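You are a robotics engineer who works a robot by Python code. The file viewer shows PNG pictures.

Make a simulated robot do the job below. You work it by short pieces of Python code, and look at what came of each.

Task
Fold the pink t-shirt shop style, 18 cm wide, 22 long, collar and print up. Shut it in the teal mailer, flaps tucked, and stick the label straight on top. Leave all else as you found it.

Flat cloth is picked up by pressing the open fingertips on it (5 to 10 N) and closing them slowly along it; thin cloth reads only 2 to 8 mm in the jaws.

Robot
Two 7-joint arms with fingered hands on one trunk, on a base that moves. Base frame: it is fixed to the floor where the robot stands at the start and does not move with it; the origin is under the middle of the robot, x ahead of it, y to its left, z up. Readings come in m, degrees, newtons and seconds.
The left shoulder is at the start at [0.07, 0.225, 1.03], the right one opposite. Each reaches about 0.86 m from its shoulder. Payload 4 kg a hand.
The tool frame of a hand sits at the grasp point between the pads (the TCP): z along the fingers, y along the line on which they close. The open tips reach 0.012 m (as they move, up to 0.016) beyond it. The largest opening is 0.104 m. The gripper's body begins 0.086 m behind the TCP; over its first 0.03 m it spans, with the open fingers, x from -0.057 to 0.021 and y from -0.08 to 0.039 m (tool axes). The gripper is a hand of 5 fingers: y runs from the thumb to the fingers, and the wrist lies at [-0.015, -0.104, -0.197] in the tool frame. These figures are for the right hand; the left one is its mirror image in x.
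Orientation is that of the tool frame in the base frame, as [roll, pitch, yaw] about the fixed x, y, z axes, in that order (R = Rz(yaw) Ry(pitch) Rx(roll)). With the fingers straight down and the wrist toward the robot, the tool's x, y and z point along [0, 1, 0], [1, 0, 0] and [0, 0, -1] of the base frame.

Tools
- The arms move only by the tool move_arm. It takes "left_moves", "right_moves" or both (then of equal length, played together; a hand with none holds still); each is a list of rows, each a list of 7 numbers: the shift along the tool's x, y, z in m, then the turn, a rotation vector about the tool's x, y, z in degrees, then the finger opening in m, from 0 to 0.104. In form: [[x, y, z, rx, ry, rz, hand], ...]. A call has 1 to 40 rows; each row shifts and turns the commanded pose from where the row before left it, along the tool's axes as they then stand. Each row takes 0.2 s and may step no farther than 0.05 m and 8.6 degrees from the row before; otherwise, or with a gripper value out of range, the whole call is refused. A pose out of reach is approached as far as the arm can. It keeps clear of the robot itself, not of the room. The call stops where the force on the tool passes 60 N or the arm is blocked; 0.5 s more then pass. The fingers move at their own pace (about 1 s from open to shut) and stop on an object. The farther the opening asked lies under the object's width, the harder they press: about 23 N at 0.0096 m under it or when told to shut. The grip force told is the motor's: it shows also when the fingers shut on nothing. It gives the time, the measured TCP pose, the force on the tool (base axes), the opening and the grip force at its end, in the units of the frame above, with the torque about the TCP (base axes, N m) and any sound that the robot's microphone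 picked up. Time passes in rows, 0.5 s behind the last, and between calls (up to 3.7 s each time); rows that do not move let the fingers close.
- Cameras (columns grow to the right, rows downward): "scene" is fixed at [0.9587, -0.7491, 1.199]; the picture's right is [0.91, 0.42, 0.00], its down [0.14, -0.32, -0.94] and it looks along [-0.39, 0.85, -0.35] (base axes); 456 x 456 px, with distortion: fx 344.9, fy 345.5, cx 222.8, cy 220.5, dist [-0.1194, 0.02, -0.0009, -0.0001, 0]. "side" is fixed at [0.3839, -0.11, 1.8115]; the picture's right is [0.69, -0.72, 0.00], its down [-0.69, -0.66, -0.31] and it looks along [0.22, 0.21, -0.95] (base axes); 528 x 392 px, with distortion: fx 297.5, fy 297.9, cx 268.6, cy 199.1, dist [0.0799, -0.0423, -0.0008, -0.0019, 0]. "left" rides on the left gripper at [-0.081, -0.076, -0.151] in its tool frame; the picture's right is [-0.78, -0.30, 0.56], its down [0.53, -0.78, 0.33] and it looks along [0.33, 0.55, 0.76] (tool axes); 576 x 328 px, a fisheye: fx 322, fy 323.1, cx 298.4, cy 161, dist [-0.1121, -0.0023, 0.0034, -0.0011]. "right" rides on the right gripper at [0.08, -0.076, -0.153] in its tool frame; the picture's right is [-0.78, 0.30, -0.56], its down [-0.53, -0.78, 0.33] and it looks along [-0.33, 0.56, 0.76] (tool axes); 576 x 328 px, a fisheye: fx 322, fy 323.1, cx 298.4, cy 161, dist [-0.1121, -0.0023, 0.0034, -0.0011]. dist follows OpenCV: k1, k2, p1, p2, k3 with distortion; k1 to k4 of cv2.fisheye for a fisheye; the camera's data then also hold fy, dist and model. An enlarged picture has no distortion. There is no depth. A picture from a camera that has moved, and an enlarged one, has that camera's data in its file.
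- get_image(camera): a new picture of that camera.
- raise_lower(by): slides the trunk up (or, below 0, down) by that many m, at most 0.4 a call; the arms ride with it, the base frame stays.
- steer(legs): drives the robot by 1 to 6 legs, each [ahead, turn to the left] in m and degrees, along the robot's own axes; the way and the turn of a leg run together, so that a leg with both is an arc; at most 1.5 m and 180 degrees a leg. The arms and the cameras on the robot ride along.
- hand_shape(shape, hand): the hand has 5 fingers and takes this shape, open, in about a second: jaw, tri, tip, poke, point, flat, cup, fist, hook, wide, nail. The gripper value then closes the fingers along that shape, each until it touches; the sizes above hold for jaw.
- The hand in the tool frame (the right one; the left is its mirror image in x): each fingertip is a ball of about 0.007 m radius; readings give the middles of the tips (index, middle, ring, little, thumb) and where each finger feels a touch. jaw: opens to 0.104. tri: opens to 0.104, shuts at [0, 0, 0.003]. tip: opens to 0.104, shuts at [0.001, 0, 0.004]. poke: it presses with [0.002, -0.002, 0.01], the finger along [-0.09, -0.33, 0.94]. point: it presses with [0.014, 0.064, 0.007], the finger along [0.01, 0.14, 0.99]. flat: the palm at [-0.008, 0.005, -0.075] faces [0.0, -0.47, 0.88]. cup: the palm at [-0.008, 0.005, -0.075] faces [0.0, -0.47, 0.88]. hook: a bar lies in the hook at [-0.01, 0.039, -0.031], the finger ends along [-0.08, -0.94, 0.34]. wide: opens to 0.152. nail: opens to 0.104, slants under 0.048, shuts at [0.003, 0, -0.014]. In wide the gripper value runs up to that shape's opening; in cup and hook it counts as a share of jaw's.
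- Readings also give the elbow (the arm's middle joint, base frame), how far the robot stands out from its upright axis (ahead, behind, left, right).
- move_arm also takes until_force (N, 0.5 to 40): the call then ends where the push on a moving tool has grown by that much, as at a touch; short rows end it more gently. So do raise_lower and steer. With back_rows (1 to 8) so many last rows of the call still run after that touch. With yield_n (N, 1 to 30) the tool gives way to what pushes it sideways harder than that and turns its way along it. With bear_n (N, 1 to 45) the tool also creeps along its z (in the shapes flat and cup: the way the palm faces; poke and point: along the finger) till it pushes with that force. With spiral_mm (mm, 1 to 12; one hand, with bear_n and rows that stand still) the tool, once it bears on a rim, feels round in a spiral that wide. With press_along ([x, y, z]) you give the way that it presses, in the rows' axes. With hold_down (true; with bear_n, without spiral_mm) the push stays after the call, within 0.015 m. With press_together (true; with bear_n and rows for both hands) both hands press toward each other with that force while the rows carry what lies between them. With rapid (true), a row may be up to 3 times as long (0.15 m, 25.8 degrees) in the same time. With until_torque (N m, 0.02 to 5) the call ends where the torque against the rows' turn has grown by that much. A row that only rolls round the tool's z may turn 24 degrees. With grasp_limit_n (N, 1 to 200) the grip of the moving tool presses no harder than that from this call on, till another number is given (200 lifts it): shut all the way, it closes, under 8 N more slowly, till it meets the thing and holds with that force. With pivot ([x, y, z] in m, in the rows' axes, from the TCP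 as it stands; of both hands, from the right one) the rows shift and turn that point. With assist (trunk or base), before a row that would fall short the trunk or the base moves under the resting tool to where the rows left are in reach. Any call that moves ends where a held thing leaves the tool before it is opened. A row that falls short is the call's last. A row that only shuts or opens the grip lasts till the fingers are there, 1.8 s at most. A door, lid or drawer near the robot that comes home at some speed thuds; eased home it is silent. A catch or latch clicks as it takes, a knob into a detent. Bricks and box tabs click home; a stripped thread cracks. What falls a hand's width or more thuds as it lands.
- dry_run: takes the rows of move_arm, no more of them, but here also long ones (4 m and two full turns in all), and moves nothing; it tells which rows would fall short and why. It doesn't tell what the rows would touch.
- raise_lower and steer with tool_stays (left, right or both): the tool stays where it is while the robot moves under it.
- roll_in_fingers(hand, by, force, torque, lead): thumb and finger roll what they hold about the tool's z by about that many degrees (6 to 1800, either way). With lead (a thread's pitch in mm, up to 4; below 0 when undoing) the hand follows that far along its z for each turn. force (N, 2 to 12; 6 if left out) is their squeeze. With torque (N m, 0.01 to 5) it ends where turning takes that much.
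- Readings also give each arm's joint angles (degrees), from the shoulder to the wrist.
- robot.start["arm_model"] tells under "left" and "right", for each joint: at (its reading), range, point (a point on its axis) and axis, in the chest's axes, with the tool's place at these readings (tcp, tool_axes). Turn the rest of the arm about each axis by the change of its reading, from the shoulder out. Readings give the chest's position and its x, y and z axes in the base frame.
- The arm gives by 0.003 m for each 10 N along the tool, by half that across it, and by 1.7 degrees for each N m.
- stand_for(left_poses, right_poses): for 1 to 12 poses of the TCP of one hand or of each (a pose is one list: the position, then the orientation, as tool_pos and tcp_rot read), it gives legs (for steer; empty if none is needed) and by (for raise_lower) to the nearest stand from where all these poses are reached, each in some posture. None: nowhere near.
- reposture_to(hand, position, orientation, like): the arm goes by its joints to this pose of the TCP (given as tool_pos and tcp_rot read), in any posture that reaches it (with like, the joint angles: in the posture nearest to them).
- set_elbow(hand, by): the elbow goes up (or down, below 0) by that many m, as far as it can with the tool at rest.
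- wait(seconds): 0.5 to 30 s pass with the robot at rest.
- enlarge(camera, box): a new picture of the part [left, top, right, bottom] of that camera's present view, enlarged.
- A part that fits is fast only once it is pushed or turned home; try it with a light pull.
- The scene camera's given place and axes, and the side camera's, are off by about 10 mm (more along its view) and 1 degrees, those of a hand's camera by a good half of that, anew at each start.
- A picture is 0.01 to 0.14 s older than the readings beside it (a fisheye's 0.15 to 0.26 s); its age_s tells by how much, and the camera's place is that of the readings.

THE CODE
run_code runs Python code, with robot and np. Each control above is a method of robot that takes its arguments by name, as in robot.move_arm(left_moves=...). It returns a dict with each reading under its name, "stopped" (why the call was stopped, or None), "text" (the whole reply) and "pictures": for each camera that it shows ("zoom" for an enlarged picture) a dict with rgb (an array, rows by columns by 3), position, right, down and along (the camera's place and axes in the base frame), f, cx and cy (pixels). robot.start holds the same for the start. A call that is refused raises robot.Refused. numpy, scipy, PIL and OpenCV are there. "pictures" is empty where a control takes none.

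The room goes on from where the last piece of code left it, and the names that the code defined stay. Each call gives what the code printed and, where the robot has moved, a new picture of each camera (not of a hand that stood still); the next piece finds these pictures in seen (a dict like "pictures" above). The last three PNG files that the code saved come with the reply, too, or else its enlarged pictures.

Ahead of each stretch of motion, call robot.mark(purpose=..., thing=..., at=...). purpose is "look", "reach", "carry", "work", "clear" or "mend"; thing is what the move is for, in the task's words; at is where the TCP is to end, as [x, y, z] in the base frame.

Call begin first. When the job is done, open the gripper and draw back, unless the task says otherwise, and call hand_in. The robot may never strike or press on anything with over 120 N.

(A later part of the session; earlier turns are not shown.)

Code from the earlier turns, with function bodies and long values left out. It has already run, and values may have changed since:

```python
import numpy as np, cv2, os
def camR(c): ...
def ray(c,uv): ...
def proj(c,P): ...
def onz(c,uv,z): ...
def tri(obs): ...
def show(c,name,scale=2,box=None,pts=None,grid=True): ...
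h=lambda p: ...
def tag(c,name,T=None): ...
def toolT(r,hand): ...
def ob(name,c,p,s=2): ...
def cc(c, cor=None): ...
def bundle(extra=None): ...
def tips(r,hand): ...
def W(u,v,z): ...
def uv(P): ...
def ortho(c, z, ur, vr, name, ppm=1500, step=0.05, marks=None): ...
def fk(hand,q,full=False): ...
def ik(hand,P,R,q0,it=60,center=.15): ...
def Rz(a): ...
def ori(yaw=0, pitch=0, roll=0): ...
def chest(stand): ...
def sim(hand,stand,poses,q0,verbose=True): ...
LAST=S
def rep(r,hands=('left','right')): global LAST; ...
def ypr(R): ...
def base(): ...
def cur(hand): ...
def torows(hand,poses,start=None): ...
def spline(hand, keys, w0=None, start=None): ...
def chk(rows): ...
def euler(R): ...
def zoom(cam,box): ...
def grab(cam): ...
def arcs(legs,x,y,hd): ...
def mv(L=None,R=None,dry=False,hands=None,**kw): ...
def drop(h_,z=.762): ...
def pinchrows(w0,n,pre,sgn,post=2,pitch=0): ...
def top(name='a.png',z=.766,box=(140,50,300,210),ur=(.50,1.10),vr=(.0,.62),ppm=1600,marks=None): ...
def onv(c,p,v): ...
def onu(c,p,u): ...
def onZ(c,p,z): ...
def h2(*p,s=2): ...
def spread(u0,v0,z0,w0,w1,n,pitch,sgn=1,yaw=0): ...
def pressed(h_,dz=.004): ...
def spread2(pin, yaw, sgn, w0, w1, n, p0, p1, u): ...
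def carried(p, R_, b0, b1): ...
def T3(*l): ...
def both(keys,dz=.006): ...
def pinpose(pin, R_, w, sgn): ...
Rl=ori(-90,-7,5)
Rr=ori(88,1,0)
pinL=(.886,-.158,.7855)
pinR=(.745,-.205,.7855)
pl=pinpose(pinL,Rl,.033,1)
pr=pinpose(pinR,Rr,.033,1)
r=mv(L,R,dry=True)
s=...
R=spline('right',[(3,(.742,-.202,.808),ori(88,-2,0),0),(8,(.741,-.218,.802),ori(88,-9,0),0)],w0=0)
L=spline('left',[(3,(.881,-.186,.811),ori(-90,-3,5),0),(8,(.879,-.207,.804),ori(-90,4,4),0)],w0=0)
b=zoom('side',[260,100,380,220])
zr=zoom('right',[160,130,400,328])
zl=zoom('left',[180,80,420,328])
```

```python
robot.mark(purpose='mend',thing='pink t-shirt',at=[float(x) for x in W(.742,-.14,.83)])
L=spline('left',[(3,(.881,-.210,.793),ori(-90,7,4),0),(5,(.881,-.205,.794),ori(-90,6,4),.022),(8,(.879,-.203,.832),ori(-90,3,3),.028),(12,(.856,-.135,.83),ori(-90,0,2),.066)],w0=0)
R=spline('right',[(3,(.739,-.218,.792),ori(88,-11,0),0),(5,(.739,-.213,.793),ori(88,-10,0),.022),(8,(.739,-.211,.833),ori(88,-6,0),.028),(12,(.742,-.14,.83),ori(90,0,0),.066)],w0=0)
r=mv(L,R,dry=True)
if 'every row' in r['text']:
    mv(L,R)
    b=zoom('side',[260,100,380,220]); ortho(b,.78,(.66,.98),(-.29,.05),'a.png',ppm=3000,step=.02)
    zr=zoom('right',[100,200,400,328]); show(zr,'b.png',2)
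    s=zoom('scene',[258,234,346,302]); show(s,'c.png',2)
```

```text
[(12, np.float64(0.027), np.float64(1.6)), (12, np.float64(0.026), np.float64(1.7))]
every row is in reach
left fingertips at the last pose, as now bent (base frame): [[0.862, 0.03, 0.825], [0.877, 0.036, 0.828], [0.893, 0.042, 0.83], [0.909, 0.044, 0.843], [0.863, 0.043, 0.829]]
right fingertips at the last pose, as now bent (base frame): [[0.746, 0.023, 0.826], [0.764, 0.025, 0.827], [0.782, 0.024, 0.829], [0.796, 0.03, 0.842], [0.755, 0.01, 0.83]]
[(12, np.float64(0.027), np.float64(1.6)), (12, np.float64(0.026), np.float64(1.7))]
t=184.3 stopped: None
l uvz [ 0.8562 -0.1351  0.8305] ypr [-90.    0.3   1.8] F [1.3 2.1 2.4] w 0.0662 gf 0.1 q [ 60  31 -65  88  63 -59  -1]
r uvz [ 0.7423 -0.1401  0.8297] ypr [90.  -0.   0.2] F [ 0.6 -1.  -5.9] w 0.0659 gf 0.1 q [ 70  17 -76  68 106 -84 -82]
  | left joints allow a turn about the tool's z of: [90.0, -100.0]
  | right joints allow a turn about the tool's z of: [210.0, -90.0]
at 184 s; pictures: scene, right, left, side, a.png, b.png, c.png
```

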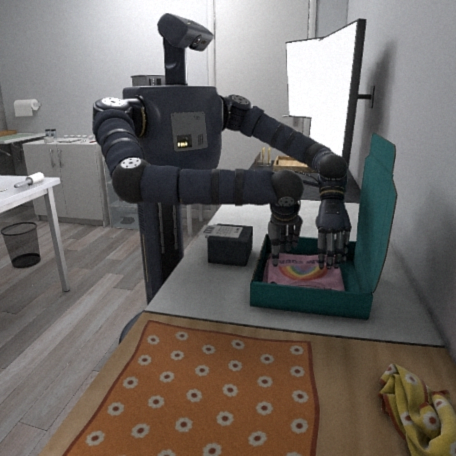

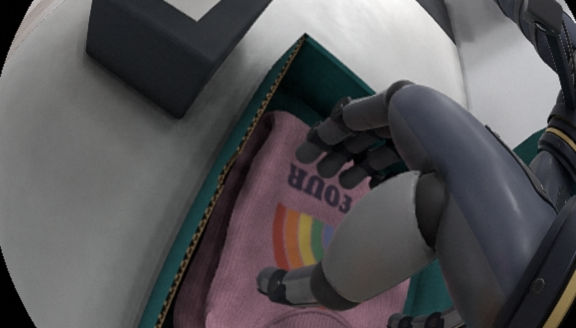

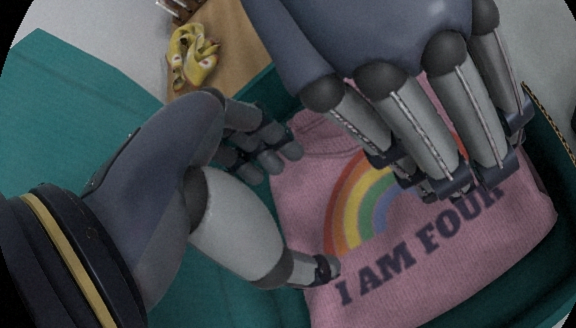

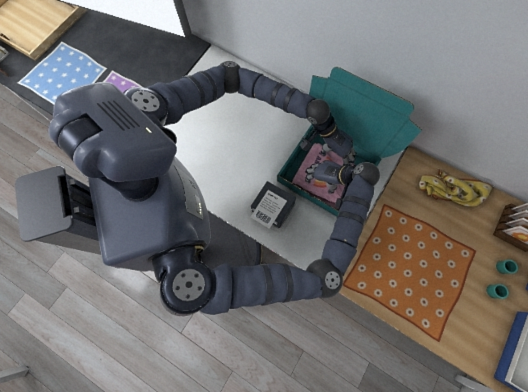

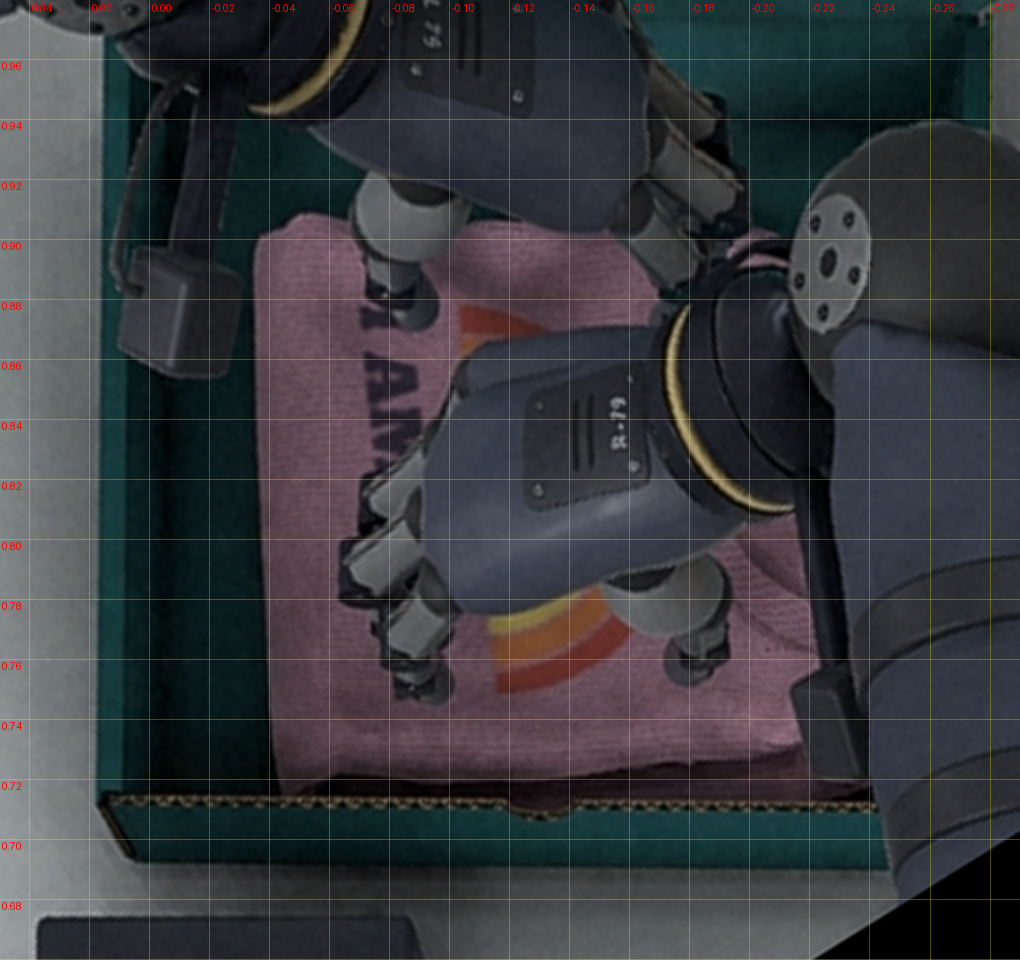

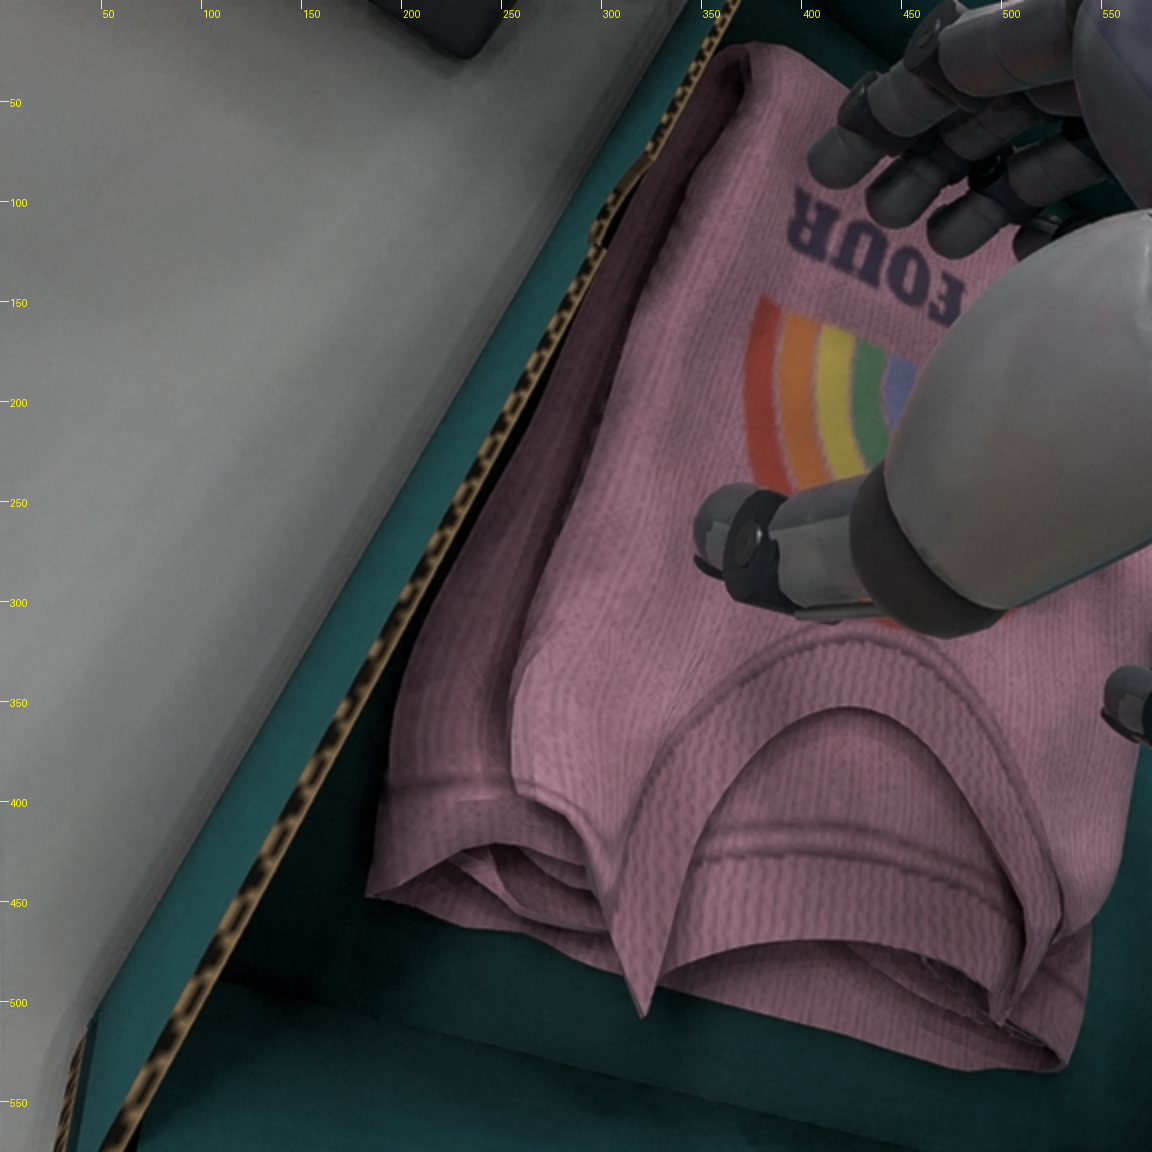

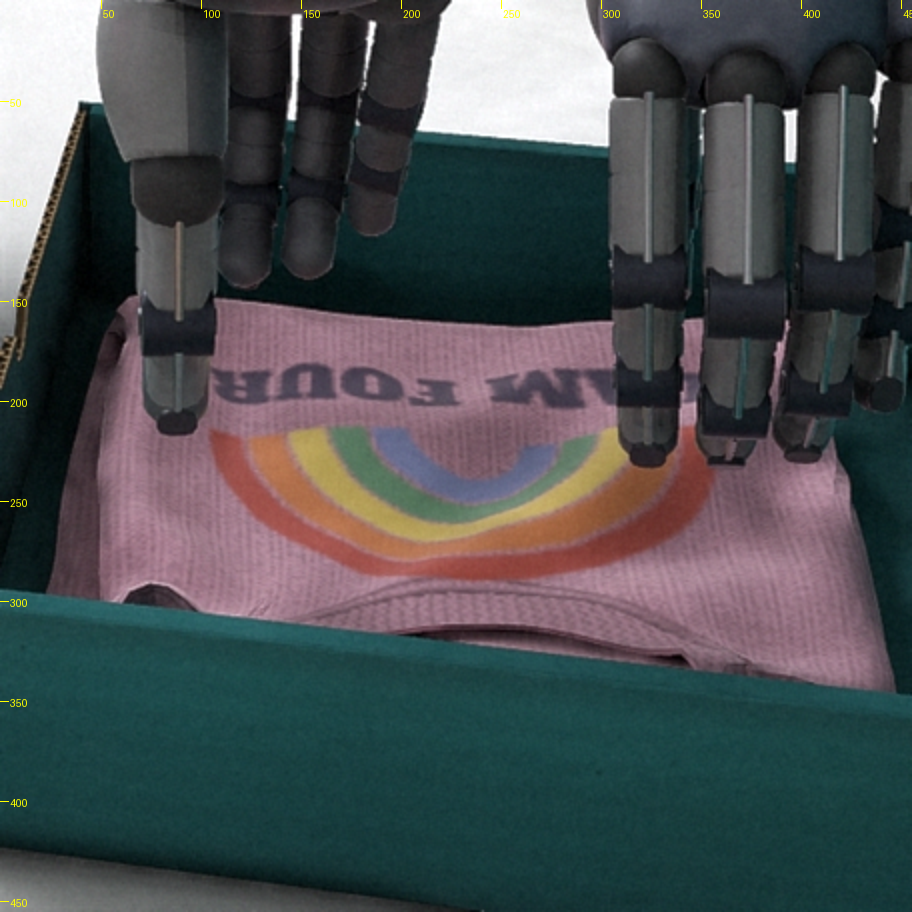

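```python
ortho(zr,.772,(.68,.94),(-.28,0),'a.png',ppm=3500,step=.02)
ortho(zr,.787,(.68,.94),(-.28,0),'b.png',ppm=3500,step=.02)
zl=zoom('left',[250,60,576,328]); ortho(zl,.783,(.68,.94),(-.28,0),'c.png',ppm=3500,step=.02)
```

```text
at 184 s; pictures: a.png, b.png, c.png
```

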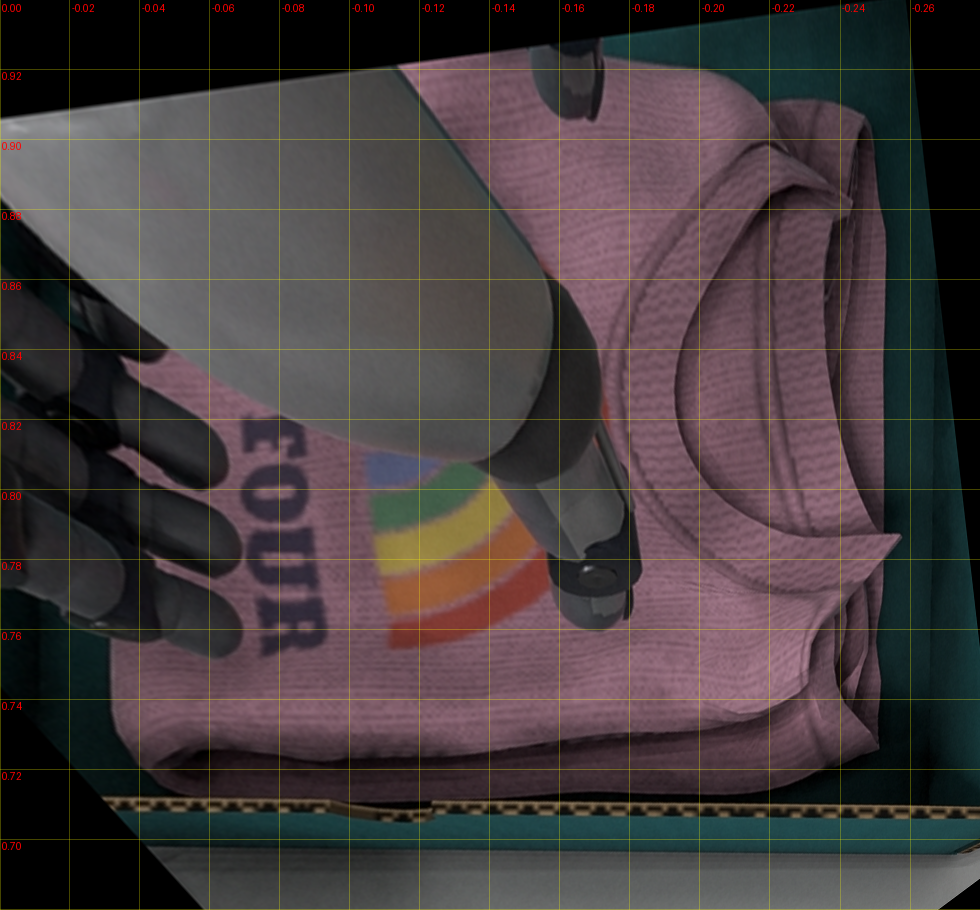

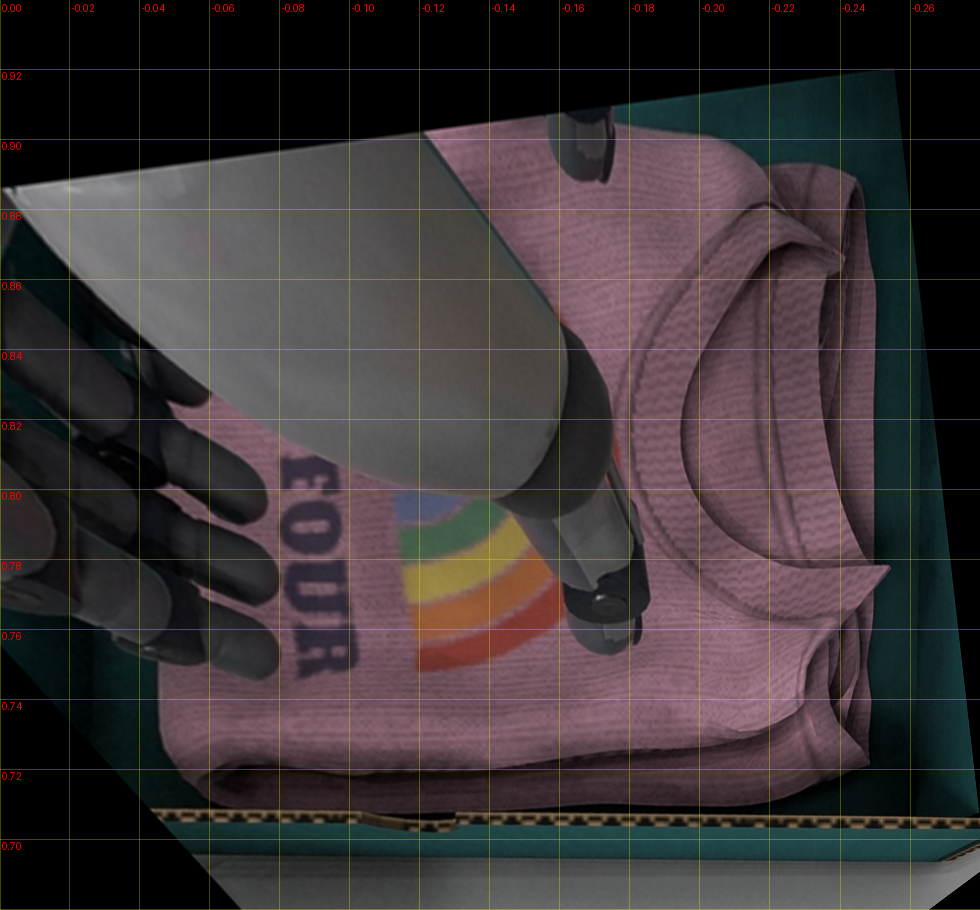

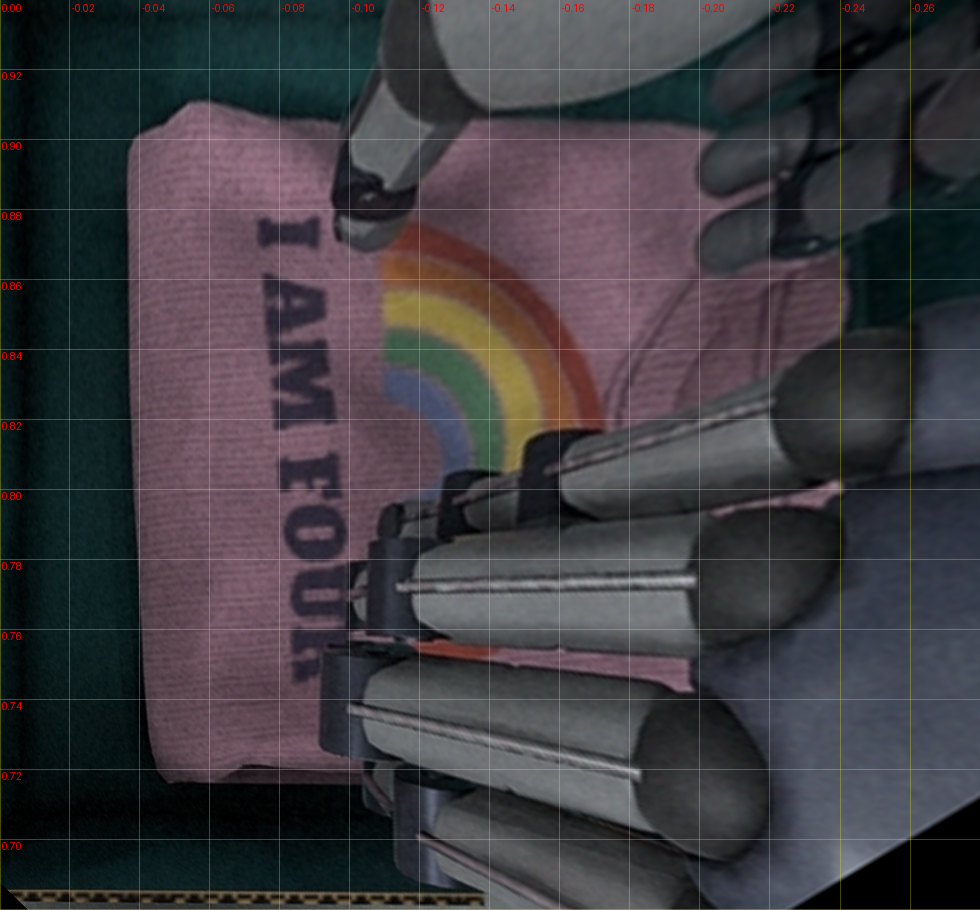

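```python
robot.mark(purpose='carry',thing='pink t-shirt',at=[float(x) for x in W(.77,-.128,.78)])
d=np.array([.027,.011,0])
pl=np.array([.851,-.137,.780]); pr=np.array([.744,-.140,.7795])
L=spline('left',[(4,pl+[0,0,.006],ori(-90,0,1.5),.085),(6,pl,ori(-90,0,1.5),.085),(7,pl,ori(-90,0,1.5),.085),(14,pl+d,ori(-90,0,1.5),.085),(15,pl+d,ori(-90,0,1.5),.085),(18,pl+d+[0,0,.03],ori(-90,0,2),.085),(21,pl+d+[-.015,.01,.09],ori(-90,0,2),.085)],w0=.066)
R=spline('right',[(4,pr+[0,0,.006],ori(90,0,0),.085),(6,pr,ori(90,0,0),.085),(7,pr,ori(90,0,0),.085),(14,pr+d,ori(90,0,0),.085),(15,pr+d,ori(90,0,0),.085),(18,pr+d+[0,0,.03],ori(90,0,0),.085),(21,pr+d+[-.02,-.03,.09],ori(90,0,0),.085)],w0=.066)
r=mv(L,R,dry=True)
if 'every row' in r['text']:
    mv(L,R)
    b=zoom('side',[260,100,380,220]); ortho(b,.78,(.66,.98),(-.29,.05),'a.png',ppm=3000,step=.02)
    zr=zoom('right',[100,200,400,328]); show(zr,'b.png',2)
    s=zoom('scene',[258,234,346,302]); show(s,'c.png',2)
```

```text
[(21, np.float64(0.025), np.float64(0.2)), (21, np.float64(0.029), np.float64(0.1))]
every row is in reach
left fingertips at the last pose, as now bent (base frame): [[0.871, 0.021, 0.865], [0.888, 0.024, 0.865], [0.904, 0.028, 0.869], [0.919, 0.029, 0.883], [0.86, 0.101, 0.866]]
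right fingertips at the last pose, as now bent (base frame): [[0.754, 0.035, 0.865], [0.77, 0.038, 0.866], [0.786, 0.041, 0.869], [0.8, 0.045, 0.882], [0.776, -0.043, 0.866]]
[(21, np.float64(0.025), np.float64(0.2)), (21, np.float64(0.029), np.float64(0.1))]
t=189.5 stopped: None
l uvz [ 0.8627 -0.1162  0.8699] ypr [-89.9  -0.2   2.1] F [2.3 3.1 1.3] w 0.0861 gf 0.2 q [ 63  34 -64  93  66 -64   0]
r uvz [ 0.7509 -0.1591  0.8699] ypr [89.9 -0.   0. ] F [-0.1 -1.2 -6.7] w 0.0858 gf 0.0 q [ 73  17 -74  65 108 -89 -82]
  | left joints allow a turn about the tool's z of: [110.0, -120.0]
  | right joints allow a turn about the tool's z of: [220.0, -90.0]
at 190 s; pictures: scene, right, left, side, a.png, b.png, c.png
```

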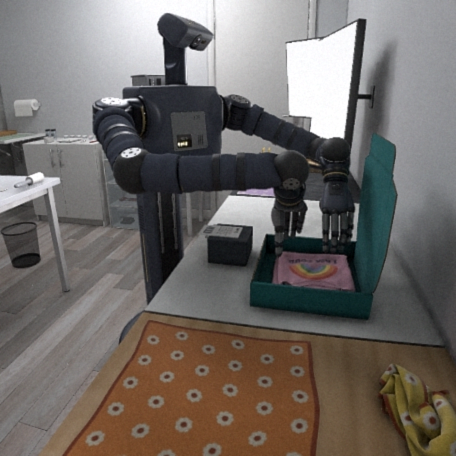

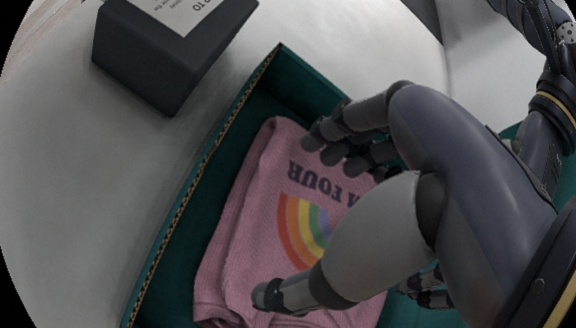

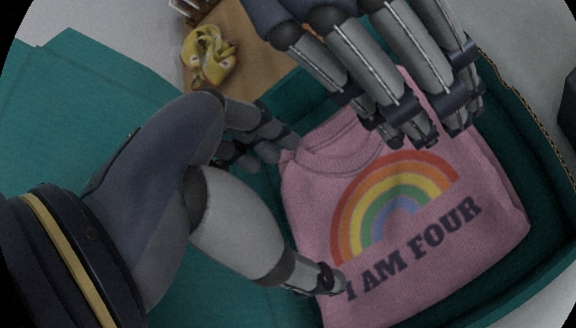

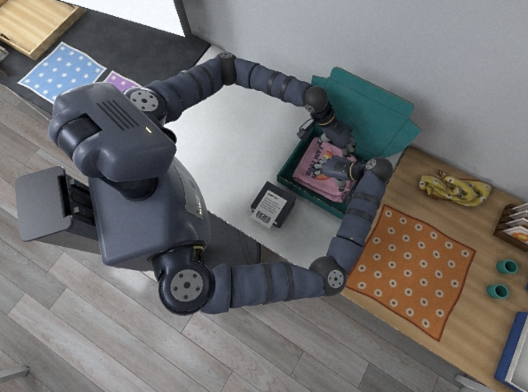

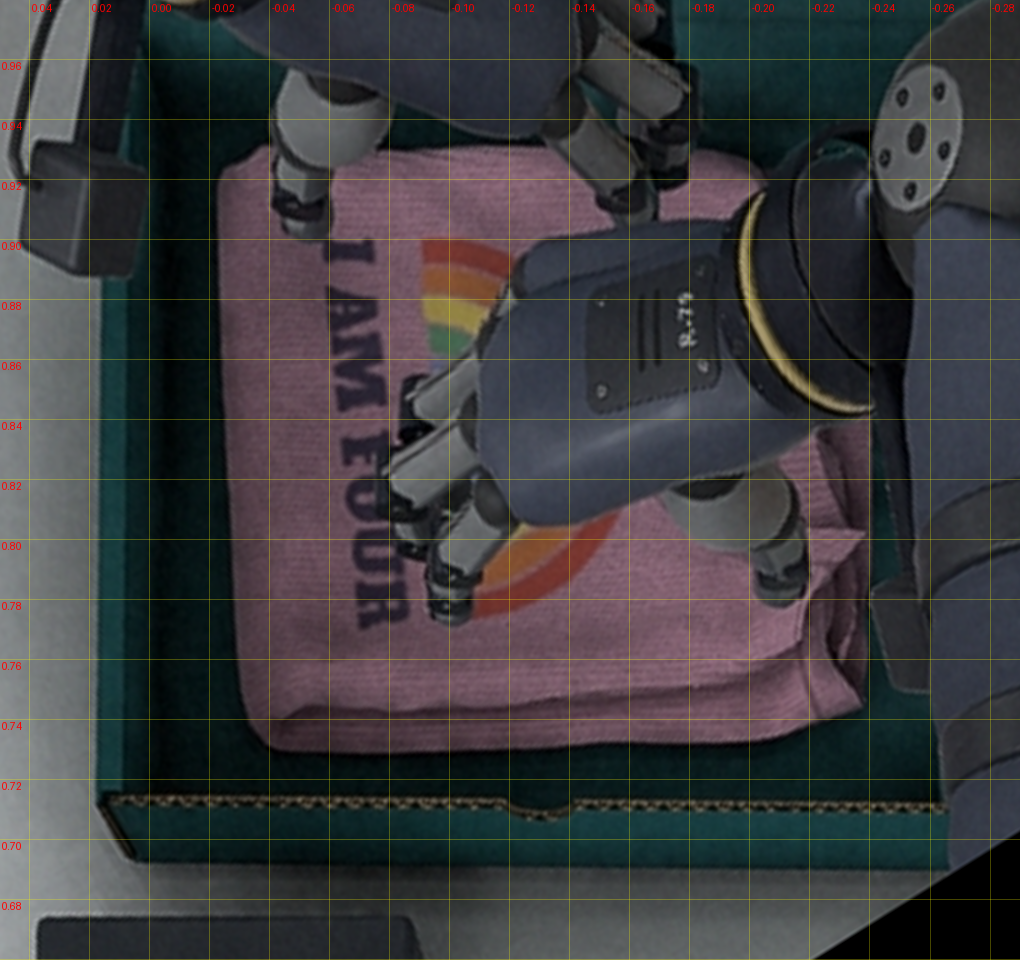

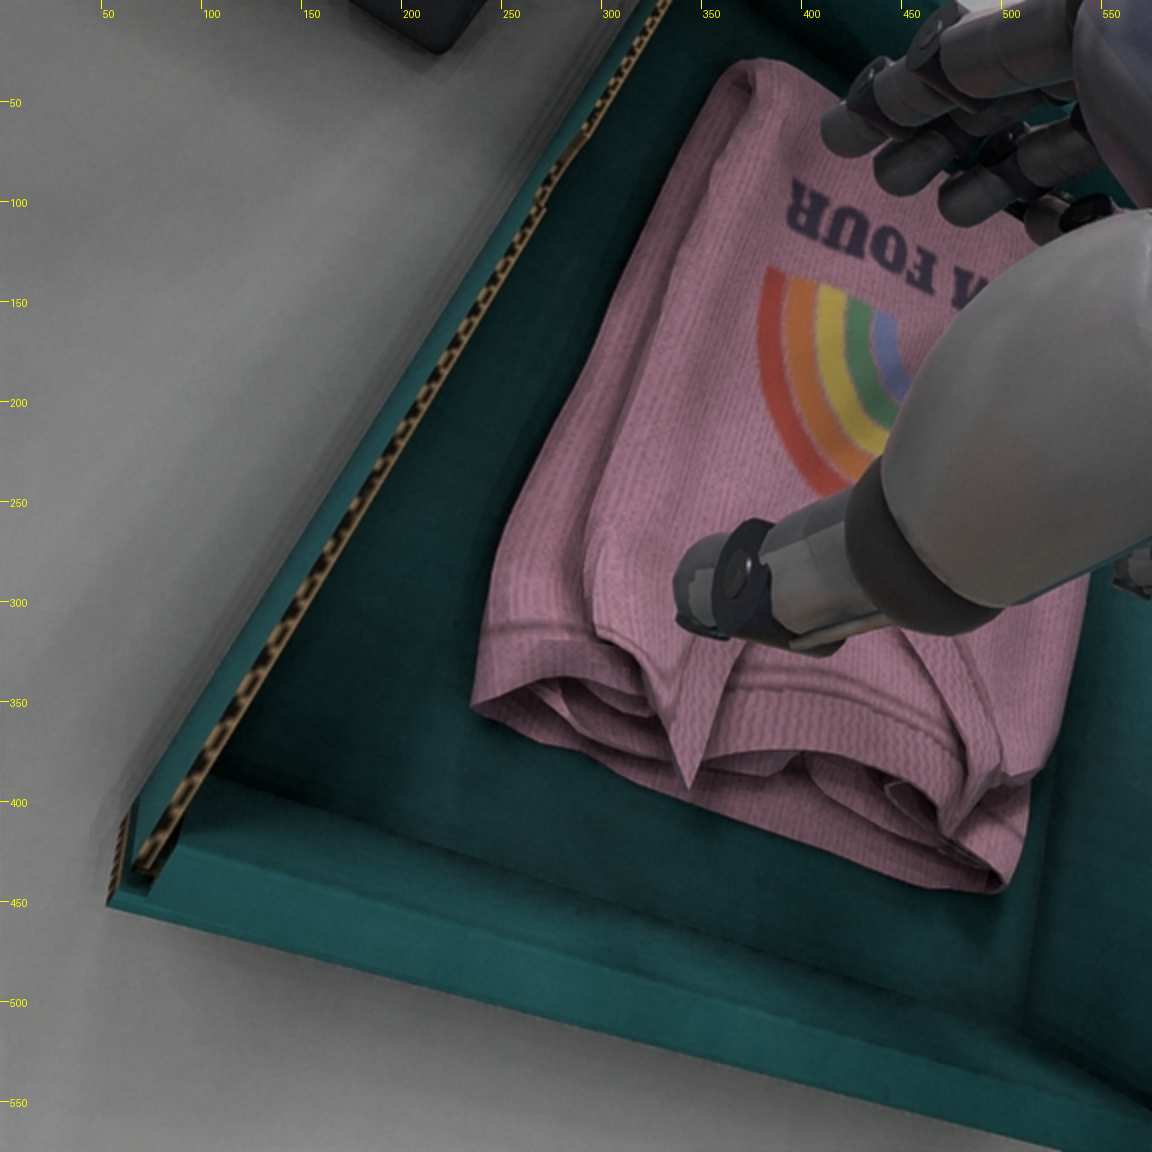

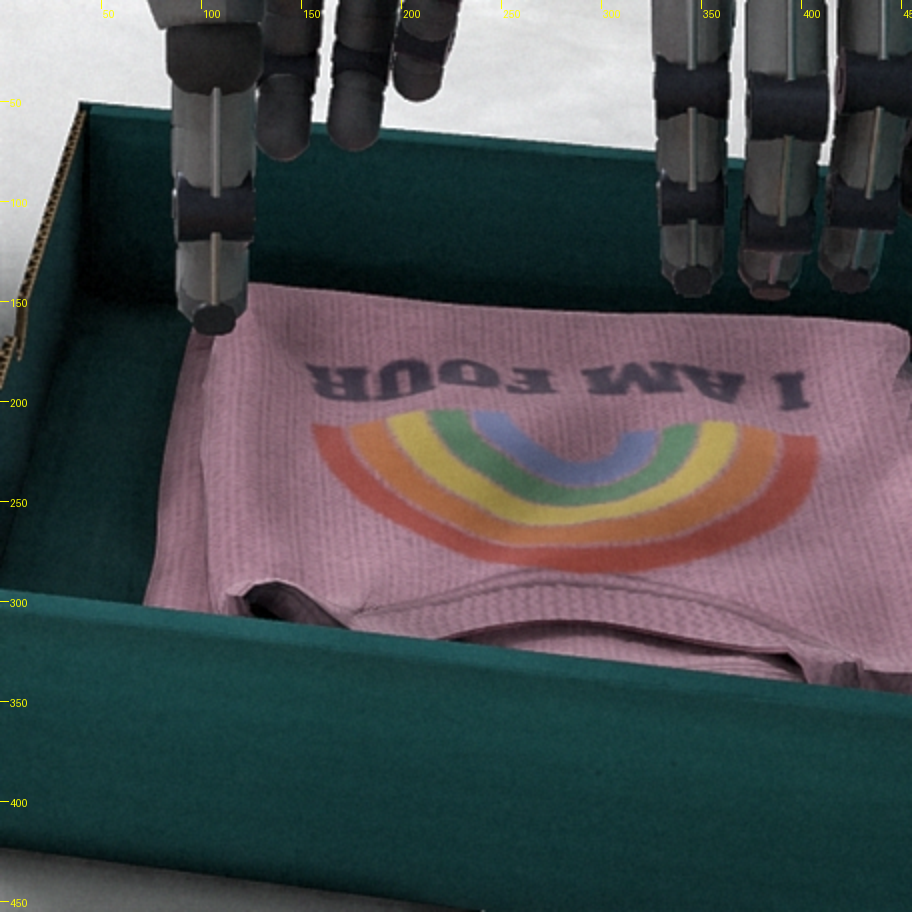

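```python
for z in (.772,.78,.788):
    print(z,'top edge',onZ(s,h2((203,450))[0],z).round(4),onZ(s,h2((208,560))[0],z).round(4),'strip',onZ(s,h2((160,500))[0],z).round(4), 'zr top',onZ(zr,h2((645,320))[0],z).round(4),'zr strip',onZ(zr,h2((598,330))[0],z).round(4))
print('rainbow corner',T3((zr,(768,266),2),(s,(312,425),2)))
print('near sh',T3((zr,(598,635),2),(s,(243,597),2)))
t=robot.start['text']; print(t[:3000])
```

```text
0.772 top edge [[ 0.7446 -0.1035  0.772 ]] [[ 0.7502 -0.1603  0.772 ]] strip [[ 0.736  -0.1326  0.772 ]] zr top [[ 0.7489 -0.1369  0.772 ]] zr strip [[ 0.7375 -0.1466  0.772 ]]
0.78 top edge [[ 0.7454 -0.1186  0.78  ]] [[ 0.7508 -0.1744  0.78  ]] strip [[ 0.7369 -0.1472  0.78  ]] zr top [[ 0.7465 -0.1401  0.78  ]] zr strip [[ 0.7354 -0.1495  0.78  ]]
0.788 top edge [[ 0.7461 -0.1337  0.788 ]] [[ 0.7515 -0.1884  0.788 ]] strip [[ 0.7378 -0.1618  0.788 ]] zr top [[ 0.7441 -0.1433  0.788 ]] zr strip [[ 0.7334 -0.1524  0.788 ]]
rainbow corner (array([ 0.773 , -0.1068,  0.7848]), array([0.0011, 0.0011]))
near sh (array([ 0.762 , -0.219 ,  0.7973]), array([0.0009, 0.0009]))
clock: 0.0
left_tool_pos: [0.4287, 0.435, 0.9661]
left_tcp_rot: [180.0, 0.0, 90.0]
left_contact_force: [0.0, 0.0, 0.0]
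left_moment: [0.0, 0.0, 0.0]
left_grip_width: 0.1037
left_gripper_force: 0.1
left_shape: jaw
left_fingertips: [[-0.0056, 0.0573, 0.0036], [0.0107, 0.0596, 0.0044], [0.0283, 0.0597, -0.0001], [0.0424, 0.0573, -0.0192], [0.0, -0.0594, 0.0013]]
left_joint angles: [12.5, 77.2, 24.0, 117.9, 79.3, -94.5, 22.2]
left_elbow: [0.102, 0.549, 0.971]
right_tool_pos: [0.4301, -0.3513, 0.9834]
right_tcp_rot: [180.0, 0.0, 90.0]
right_contact_force: [0.0, 0.0, 0.0]
right_moment: [0.0, 0.0, 0.0]
right_grip_width: 0.1037
right_gripper_force: 0.0
right_shape: jaw
right_fingertips: [[0.0065, 0.0584, 0.0033], [-0.0107, 0.0587, 0.0037], [-0.0283, 0.0589, 0.0002], [-0.0432, 0.0571, -0.0195], [0.0, -0.059, 0.0015]]
right_joint angles: [76.9, 83.2, -43.8, 125.6, -96.4, 90.0, -139.9]
right_elbow: [0.125, -0.551, 1.032]
trunk travel left (down, up): [-0.525, 0.415]
robot x, y, heading: [-0.0011, 0.0015, 0.1]
stands out: [0.51, 0.27, 0.62, 0.62]
chest position: [0.0001, 0.0002, 1.0299]
chest axes: [[1.0, 0.0, -0.0001], [0.0, 1.0, 0.0], [0.0001, 0.0, 1.0]]
at 190 s; pictures: none, as the robot has not moved
```

```python
s2=zoom('scene',[268,236,360,300]); ortho(s2,.783,(.70,.96),(-.26,0),'a.png',ppm=3500,step=.02)
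zl=zoom('left',[250,60,576,328]); ortho(zl,.783,(.70,.96),(-.26,0),'b.png',ppm=3500,step=.02)
ortho(b,.783,(.70,.96),(-.26,0),'c.png',ppm=3500,step=.02)
```

```text
at 190 s; pictures: a.png, b.png, c.png
```

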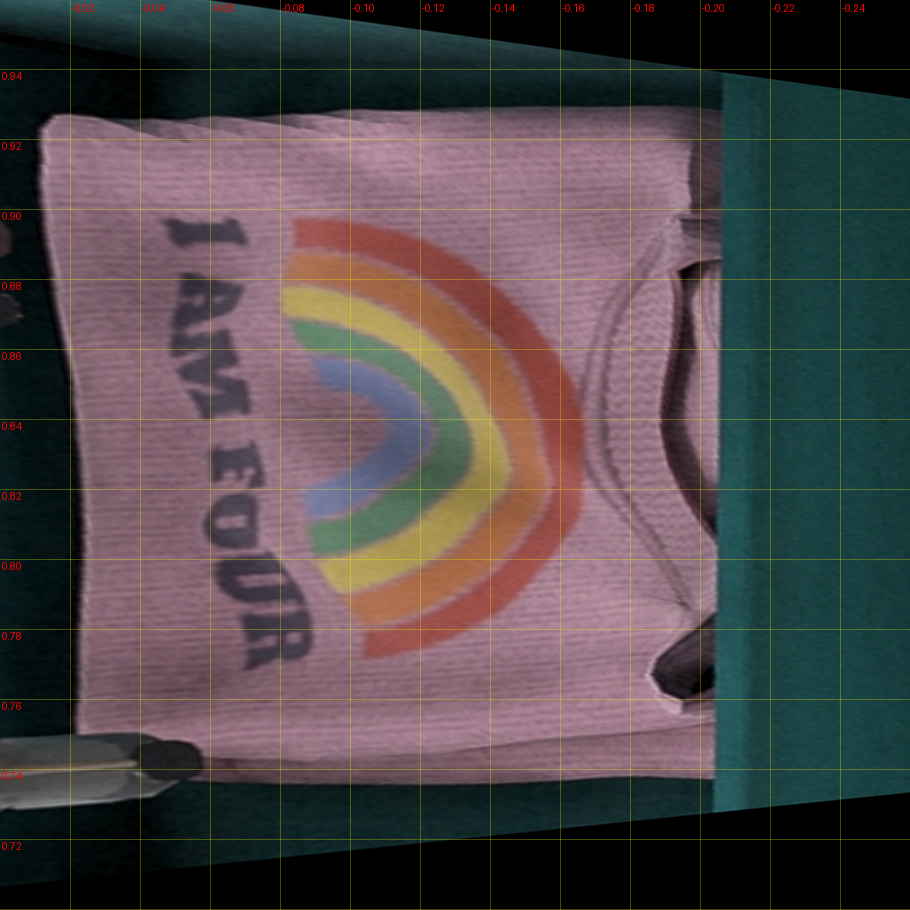

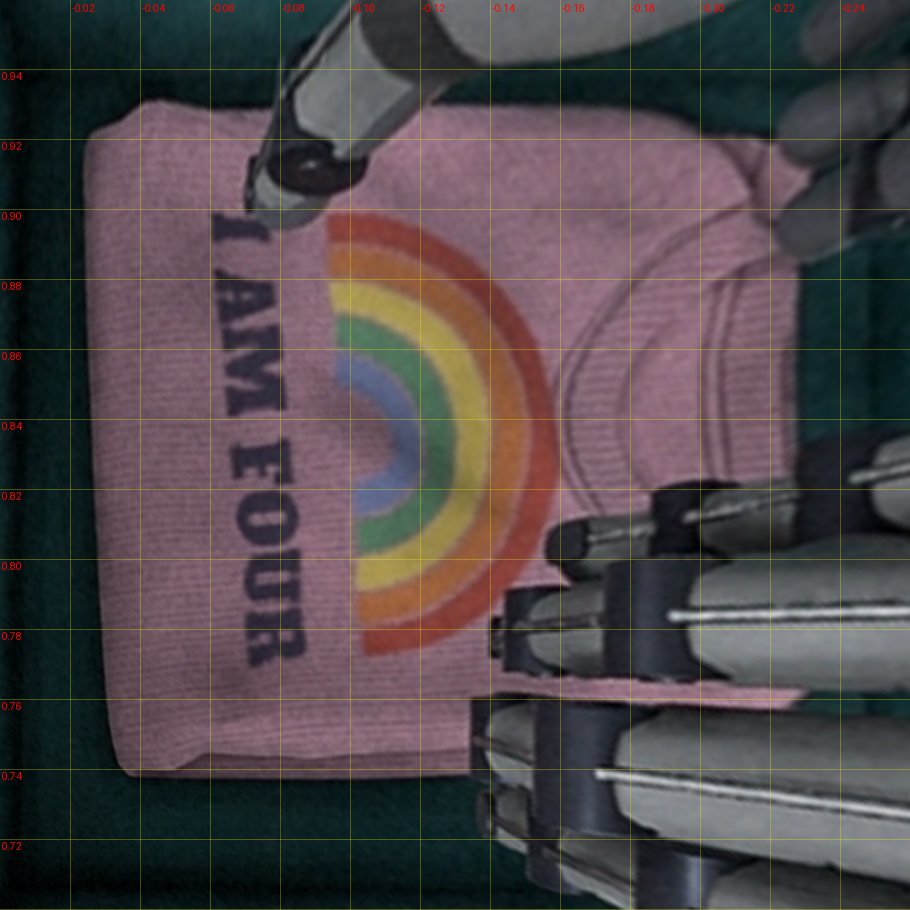

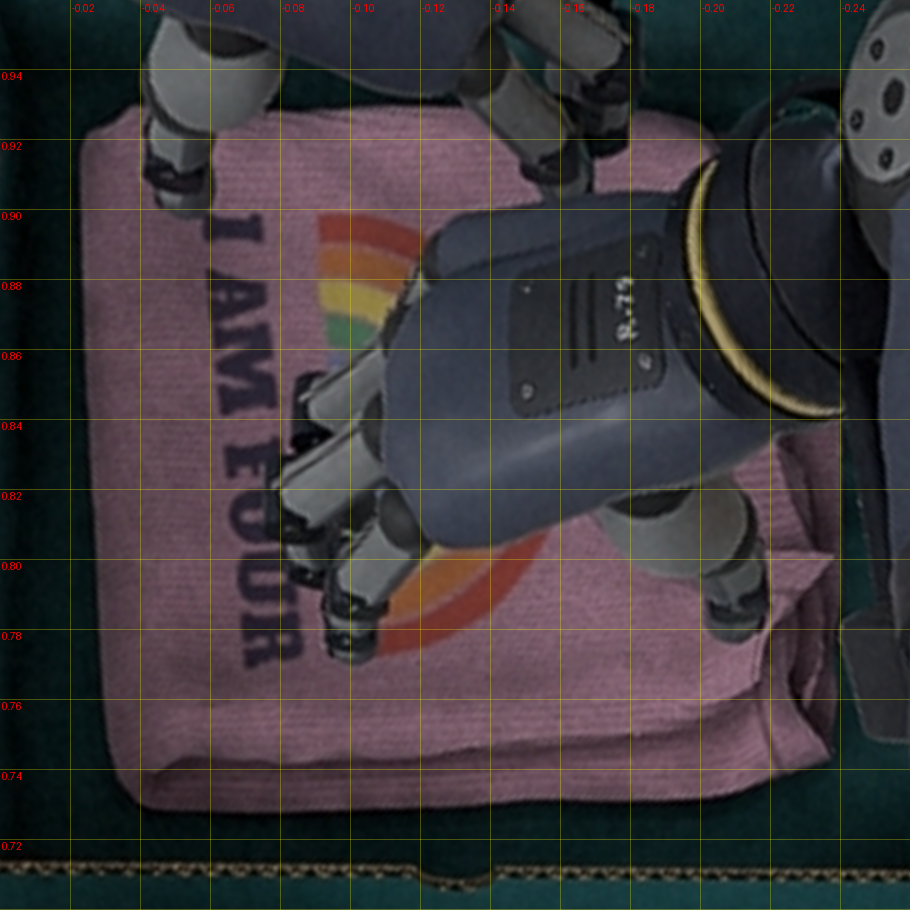

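```python
print({h_:[j['range'] for j in robot.start['arm_model'][h_]['joints']] if 'joints' in robot.start['arm_model'][h_] else None for h_ in ('left','right')})
def Rfrom(y,z):
    y=np.array(W(*y),float); z=np.array(W(*z),float); z/=np.linalg.norm(z); y=y-z*(y@z); y/=np.linalg.norm(y)
    return np.column_stack([np.cross(y,z),y,z])
def flapR(hand,alpha,tilt,thumb_out=True):
    s_=1 if hand=='left' else -1; a=np.radians(alpha); t=np.radians(tilt)
    z=np.array([np.cos(a)*np.cos(t),-s_*np.sin(a)*np.cos(t),-np.sin(t)]); out=np.array([np.sin(a),s_*np.cos(a),0])
    return Rfrom(-out if thumb_out else out,z)
ql=np.array(LAST['left_joint angles']); qr=np.array(LAST['right_joint angles'])
for st in [(.352,.193,-14,1.14),(.352,.193,-14,1.25)]:
  for to in (True,False):
    for tilt in (20,45):
        print(st,to,tilt)
        al=(20,-5) if to else (45,25)
        sim('left',st,[((.953,.005,.99),flapR('left',al[0],tilt,to)),((.92,-.05,.99),flapR('left',al[1],tilt,to))],ql)
        sim('right',st,[((.953,-.27,.99),flapR('right',al[0],tilt,to)),((.92,-.215,.99),flapR('right',al[1],tilt,to))],qr)
```

```text
{'left': None, 'right': None}
(0.352, 0.193, -14, 1.14) True 20
l [0.95 0.   0.99] [ 65  29 -72 105  25 -37 -31] err 0.000 0.0 elb [0.77 0.47 1.02]
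l [ 0.92 -0.05  0.99] [ 60   5 -71  99  -4 -72 -14] err 0.000 0.0 elb [0.76 0.33 0.98]
r [ 0.95 -0.27  0.99] [  57   35  -15   48  106  -91 -152] err 0.000 0.0 elb [ 0.55 -0.28  1.01]
r [ 0.92 -0.22  0.99] [  31   41  -10   97   89  -55 -114] err 0.000 0.0 elb [ 0.45 -0.29  0.93]
(0.352, 0.193, -14, 1.14) True 45
l [0.95 0.   0.99] [ 73  24 -68  94  63 -52 -44] err 0.000 0.0 elb [0.79 0.44 1.06]
l [ 0.92 -0.05  0.99] [ 78   9 -76  94  33 -70  -1] err 0.000 0.0 elb [0.8  0.35 1.08]
r [ 0.95 -0.27  0.99] [  77   34  -43   34  106  -96 -139] err 0.000 0.0 elb [ 0.59 -0.28  1.09]
r [ 0.92 -0.22  0.99] [ 56  50 -37  86  96 -65 -94] err 0.000 0.0 elb [ 0.49 -0.33  1.03]
(0.352, 0.193, -14, 1.14) False 20
l [0.95 0.   0.99] [ 31  -7 -42 102 -39 -78 122] err 0.000 0.0 elb [0.64 0.3  0.87]
l [ 0.92 -0.05  0.99] [ 40 -21 -53  78 -54 -99 142] err 0.005 0.5 elb [0.64 0.22 0.92]
r [ 0.95 -0.27  0.99] [  99   63 -120   89  125    7   49] err 0.000 0.0 elb [ 0.46 -0.36  1.16]
r [ 0.92 -0.22  0.99] [ 103   61 -124  114  162   49    5] err 0.038 14.9 elb [ 0.46 -0.36  1.17]
(0.352, 0.193, -14, 1.14) False 45
l [0.95 0.   0.99] [  48   -8  -44   94  -20 -103  109] err 0.000 0.0 elb [0.7  0.28 0.93]
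l [ 0.92 -0.05  0.99] [  55  -21  -50   71  -29 -113  129] err 0.026 1.7 elb [0.69 0.2  0.98]
r [ 0.95 -0.27  0.99] [ 72  60 -69  89  63 -42  81] err 0.000 0.0 elb [ 0.47 -0.35  1.09]
r [ 0.92 -0.22  0.99] [ 60  54 -55 110  31 -72 117] err 0.000 0.0 elb [ 0.48 -0.34  1.05]
(0.352, 0.193, -14, 1.25) True 20
l [0.95 0.   0.99] [ 53  27 -74  98  10 -27 -27] err 0.000 0.0 elb [0.74 0.47 1.07]
l [ 0.92 -0.05  0.99] [ 43   4 -68  92 -20 -60 -14] err 0.000 0.0 elb [0.7  0.34 1.01]
r [ 0.95 -0.27  0.99] [  53   30  -12   35  101  -91 -169] err 0.000 0.0 elb [ 0.56 -0.26  1.09]
r [ 0.92 -0.22  0.99] [  21   32   -5   89   88  -54 -132] err 0.000 0.0 elb [ 0.44 -0.24  0.99]
(0.352, 0.193, -14, 1.25) True 45
l [0.95 0.   0.99] [ 62  24 -71  91  54 -42 -46] err 0.000 0.0 elb [0.77 0.44 1.11]
l [ 0.92 -0.05  0.99] [ 59   7 -72  90  17 -64  -7] err 0.000 0.0 elb [0.76 0.35 1.09]
r [ 0.95 -0.27  0.99] [  69   30  -38   25  101  -93 -152] err 0.000 0.0 elb [ 0.6  -0.26  1.16]
r [ 0.92 -0.22  0.99] [  41   45  -31   83   92  -61 -104] err 0.000 0.0 elb [ 0.48 -0.3   1.08]
(0.352, 0.193, -14, 1.25) False 20
l [0.95 0.   0.99] [ 20  -7 -40  92 -49 -62 132] err 0.000 0.0 elb [0.58 0.31 0.95]
l [ 0.92 -0.05  0.99] [ 30 -21 -53  68 -61 -89 154] err 0.001 0.1 elb [0.6  0.23 1.  ]
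r [ 0.95 -0.27  0.99] [ 47  57 -62  79 103  -3  44] err 0.000 0.0 elb [ 0.44 -0.34  1.12]
r [ 0.92 -0.22  0.99] [ 63  60 -93 104 161  46   3] err 0.000 0.0 elb [ 0.46 -0.35  1.16]
(0.352, 0.193, -14, 1.25) False 45
l [0.95 0.   0.99] [ 35  -7 -45  89 -28 -90 114] err 0.000 0.0 elb [0.65 0.29 0.99]
l [ 0.92 -0.05  0.99] [  44  -21  -53   65  -33 -105  138] err 0.012 1.0 elb [0.65 0.21 1.04]
r [ 0.95 -0.27  0.99] [ 60  57 -69  84  53 -31  85] err 0.000 0.0 elb [ 0.47 -0.34  1.16]
r [ 0.92 -0.22  0.99] [ 36  46 -41 105  15 -64 112] err 0.000 0.0 elb [ 0.46 -0.3   1.07]
at 190 s; pictures: none, as the robot has not moved
```

```python
am=robot.start['arm_model']
print(type(am['left']), am['left'].keys() if isinstance(am['left'],dict) else len(am['left']))
print(str(am['right'])[:1500])
sl_=zoom('scene',[330,120,430,320]); show(sl_,'a.png',2)
bl_=zoom('side',[295,55,435,195]); show(bl_,'b.png',2)
```

```text
<class 'dict'> dict_keys(['at', 'range', 'point', 'axis', 'slides', 'tcp', 'tool_axes'])
{'at': [76.87, 83.18, -43.79, 125.59, -96.42, 90.04, -139.86], 'range': [[-66.0, 170.0], [-23.0, 147.0], [-147.0, 147.0], [2.0, 144.0], [-164.0, 164.0], [-115.0, 115.0], [-172.0, 172.0]], 'point': [[0.0699, -0.155, 0.0001], [0.0699, -0.225, 0.0001], [0.0813, -0.3233, -0.0026], [0.1247, -0.5511, 0.0021], [0.1968, -0.5023, 0.0537], [0.3255, -0.3664, 0.1508], [0.3586, -0.3664, 0.1069]], 'axis': [[0.0, -1.0, 0.0], [-0.2271, 0.0, -0.9739], [0.1156, -0.9929, -0.027], [-0.5409, -0.0857, 0.8367], [0.6102, 0.6446, 0.4606], [-0.5148, 0.7645, -0.388], [0.6018, -0.0001, -0.7986]], 'slides': [False, False, False, False, False, False, False], 'tcp': [0.4299, -0.3514, -0.0464], 'tool_axes': [[0.0001, 1.0, -0.0001], [1.0, -0.0001, 0.0], [0.0, -0.0001, -1.0]]}
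at 190 s; pictures: a.png, b.png
```

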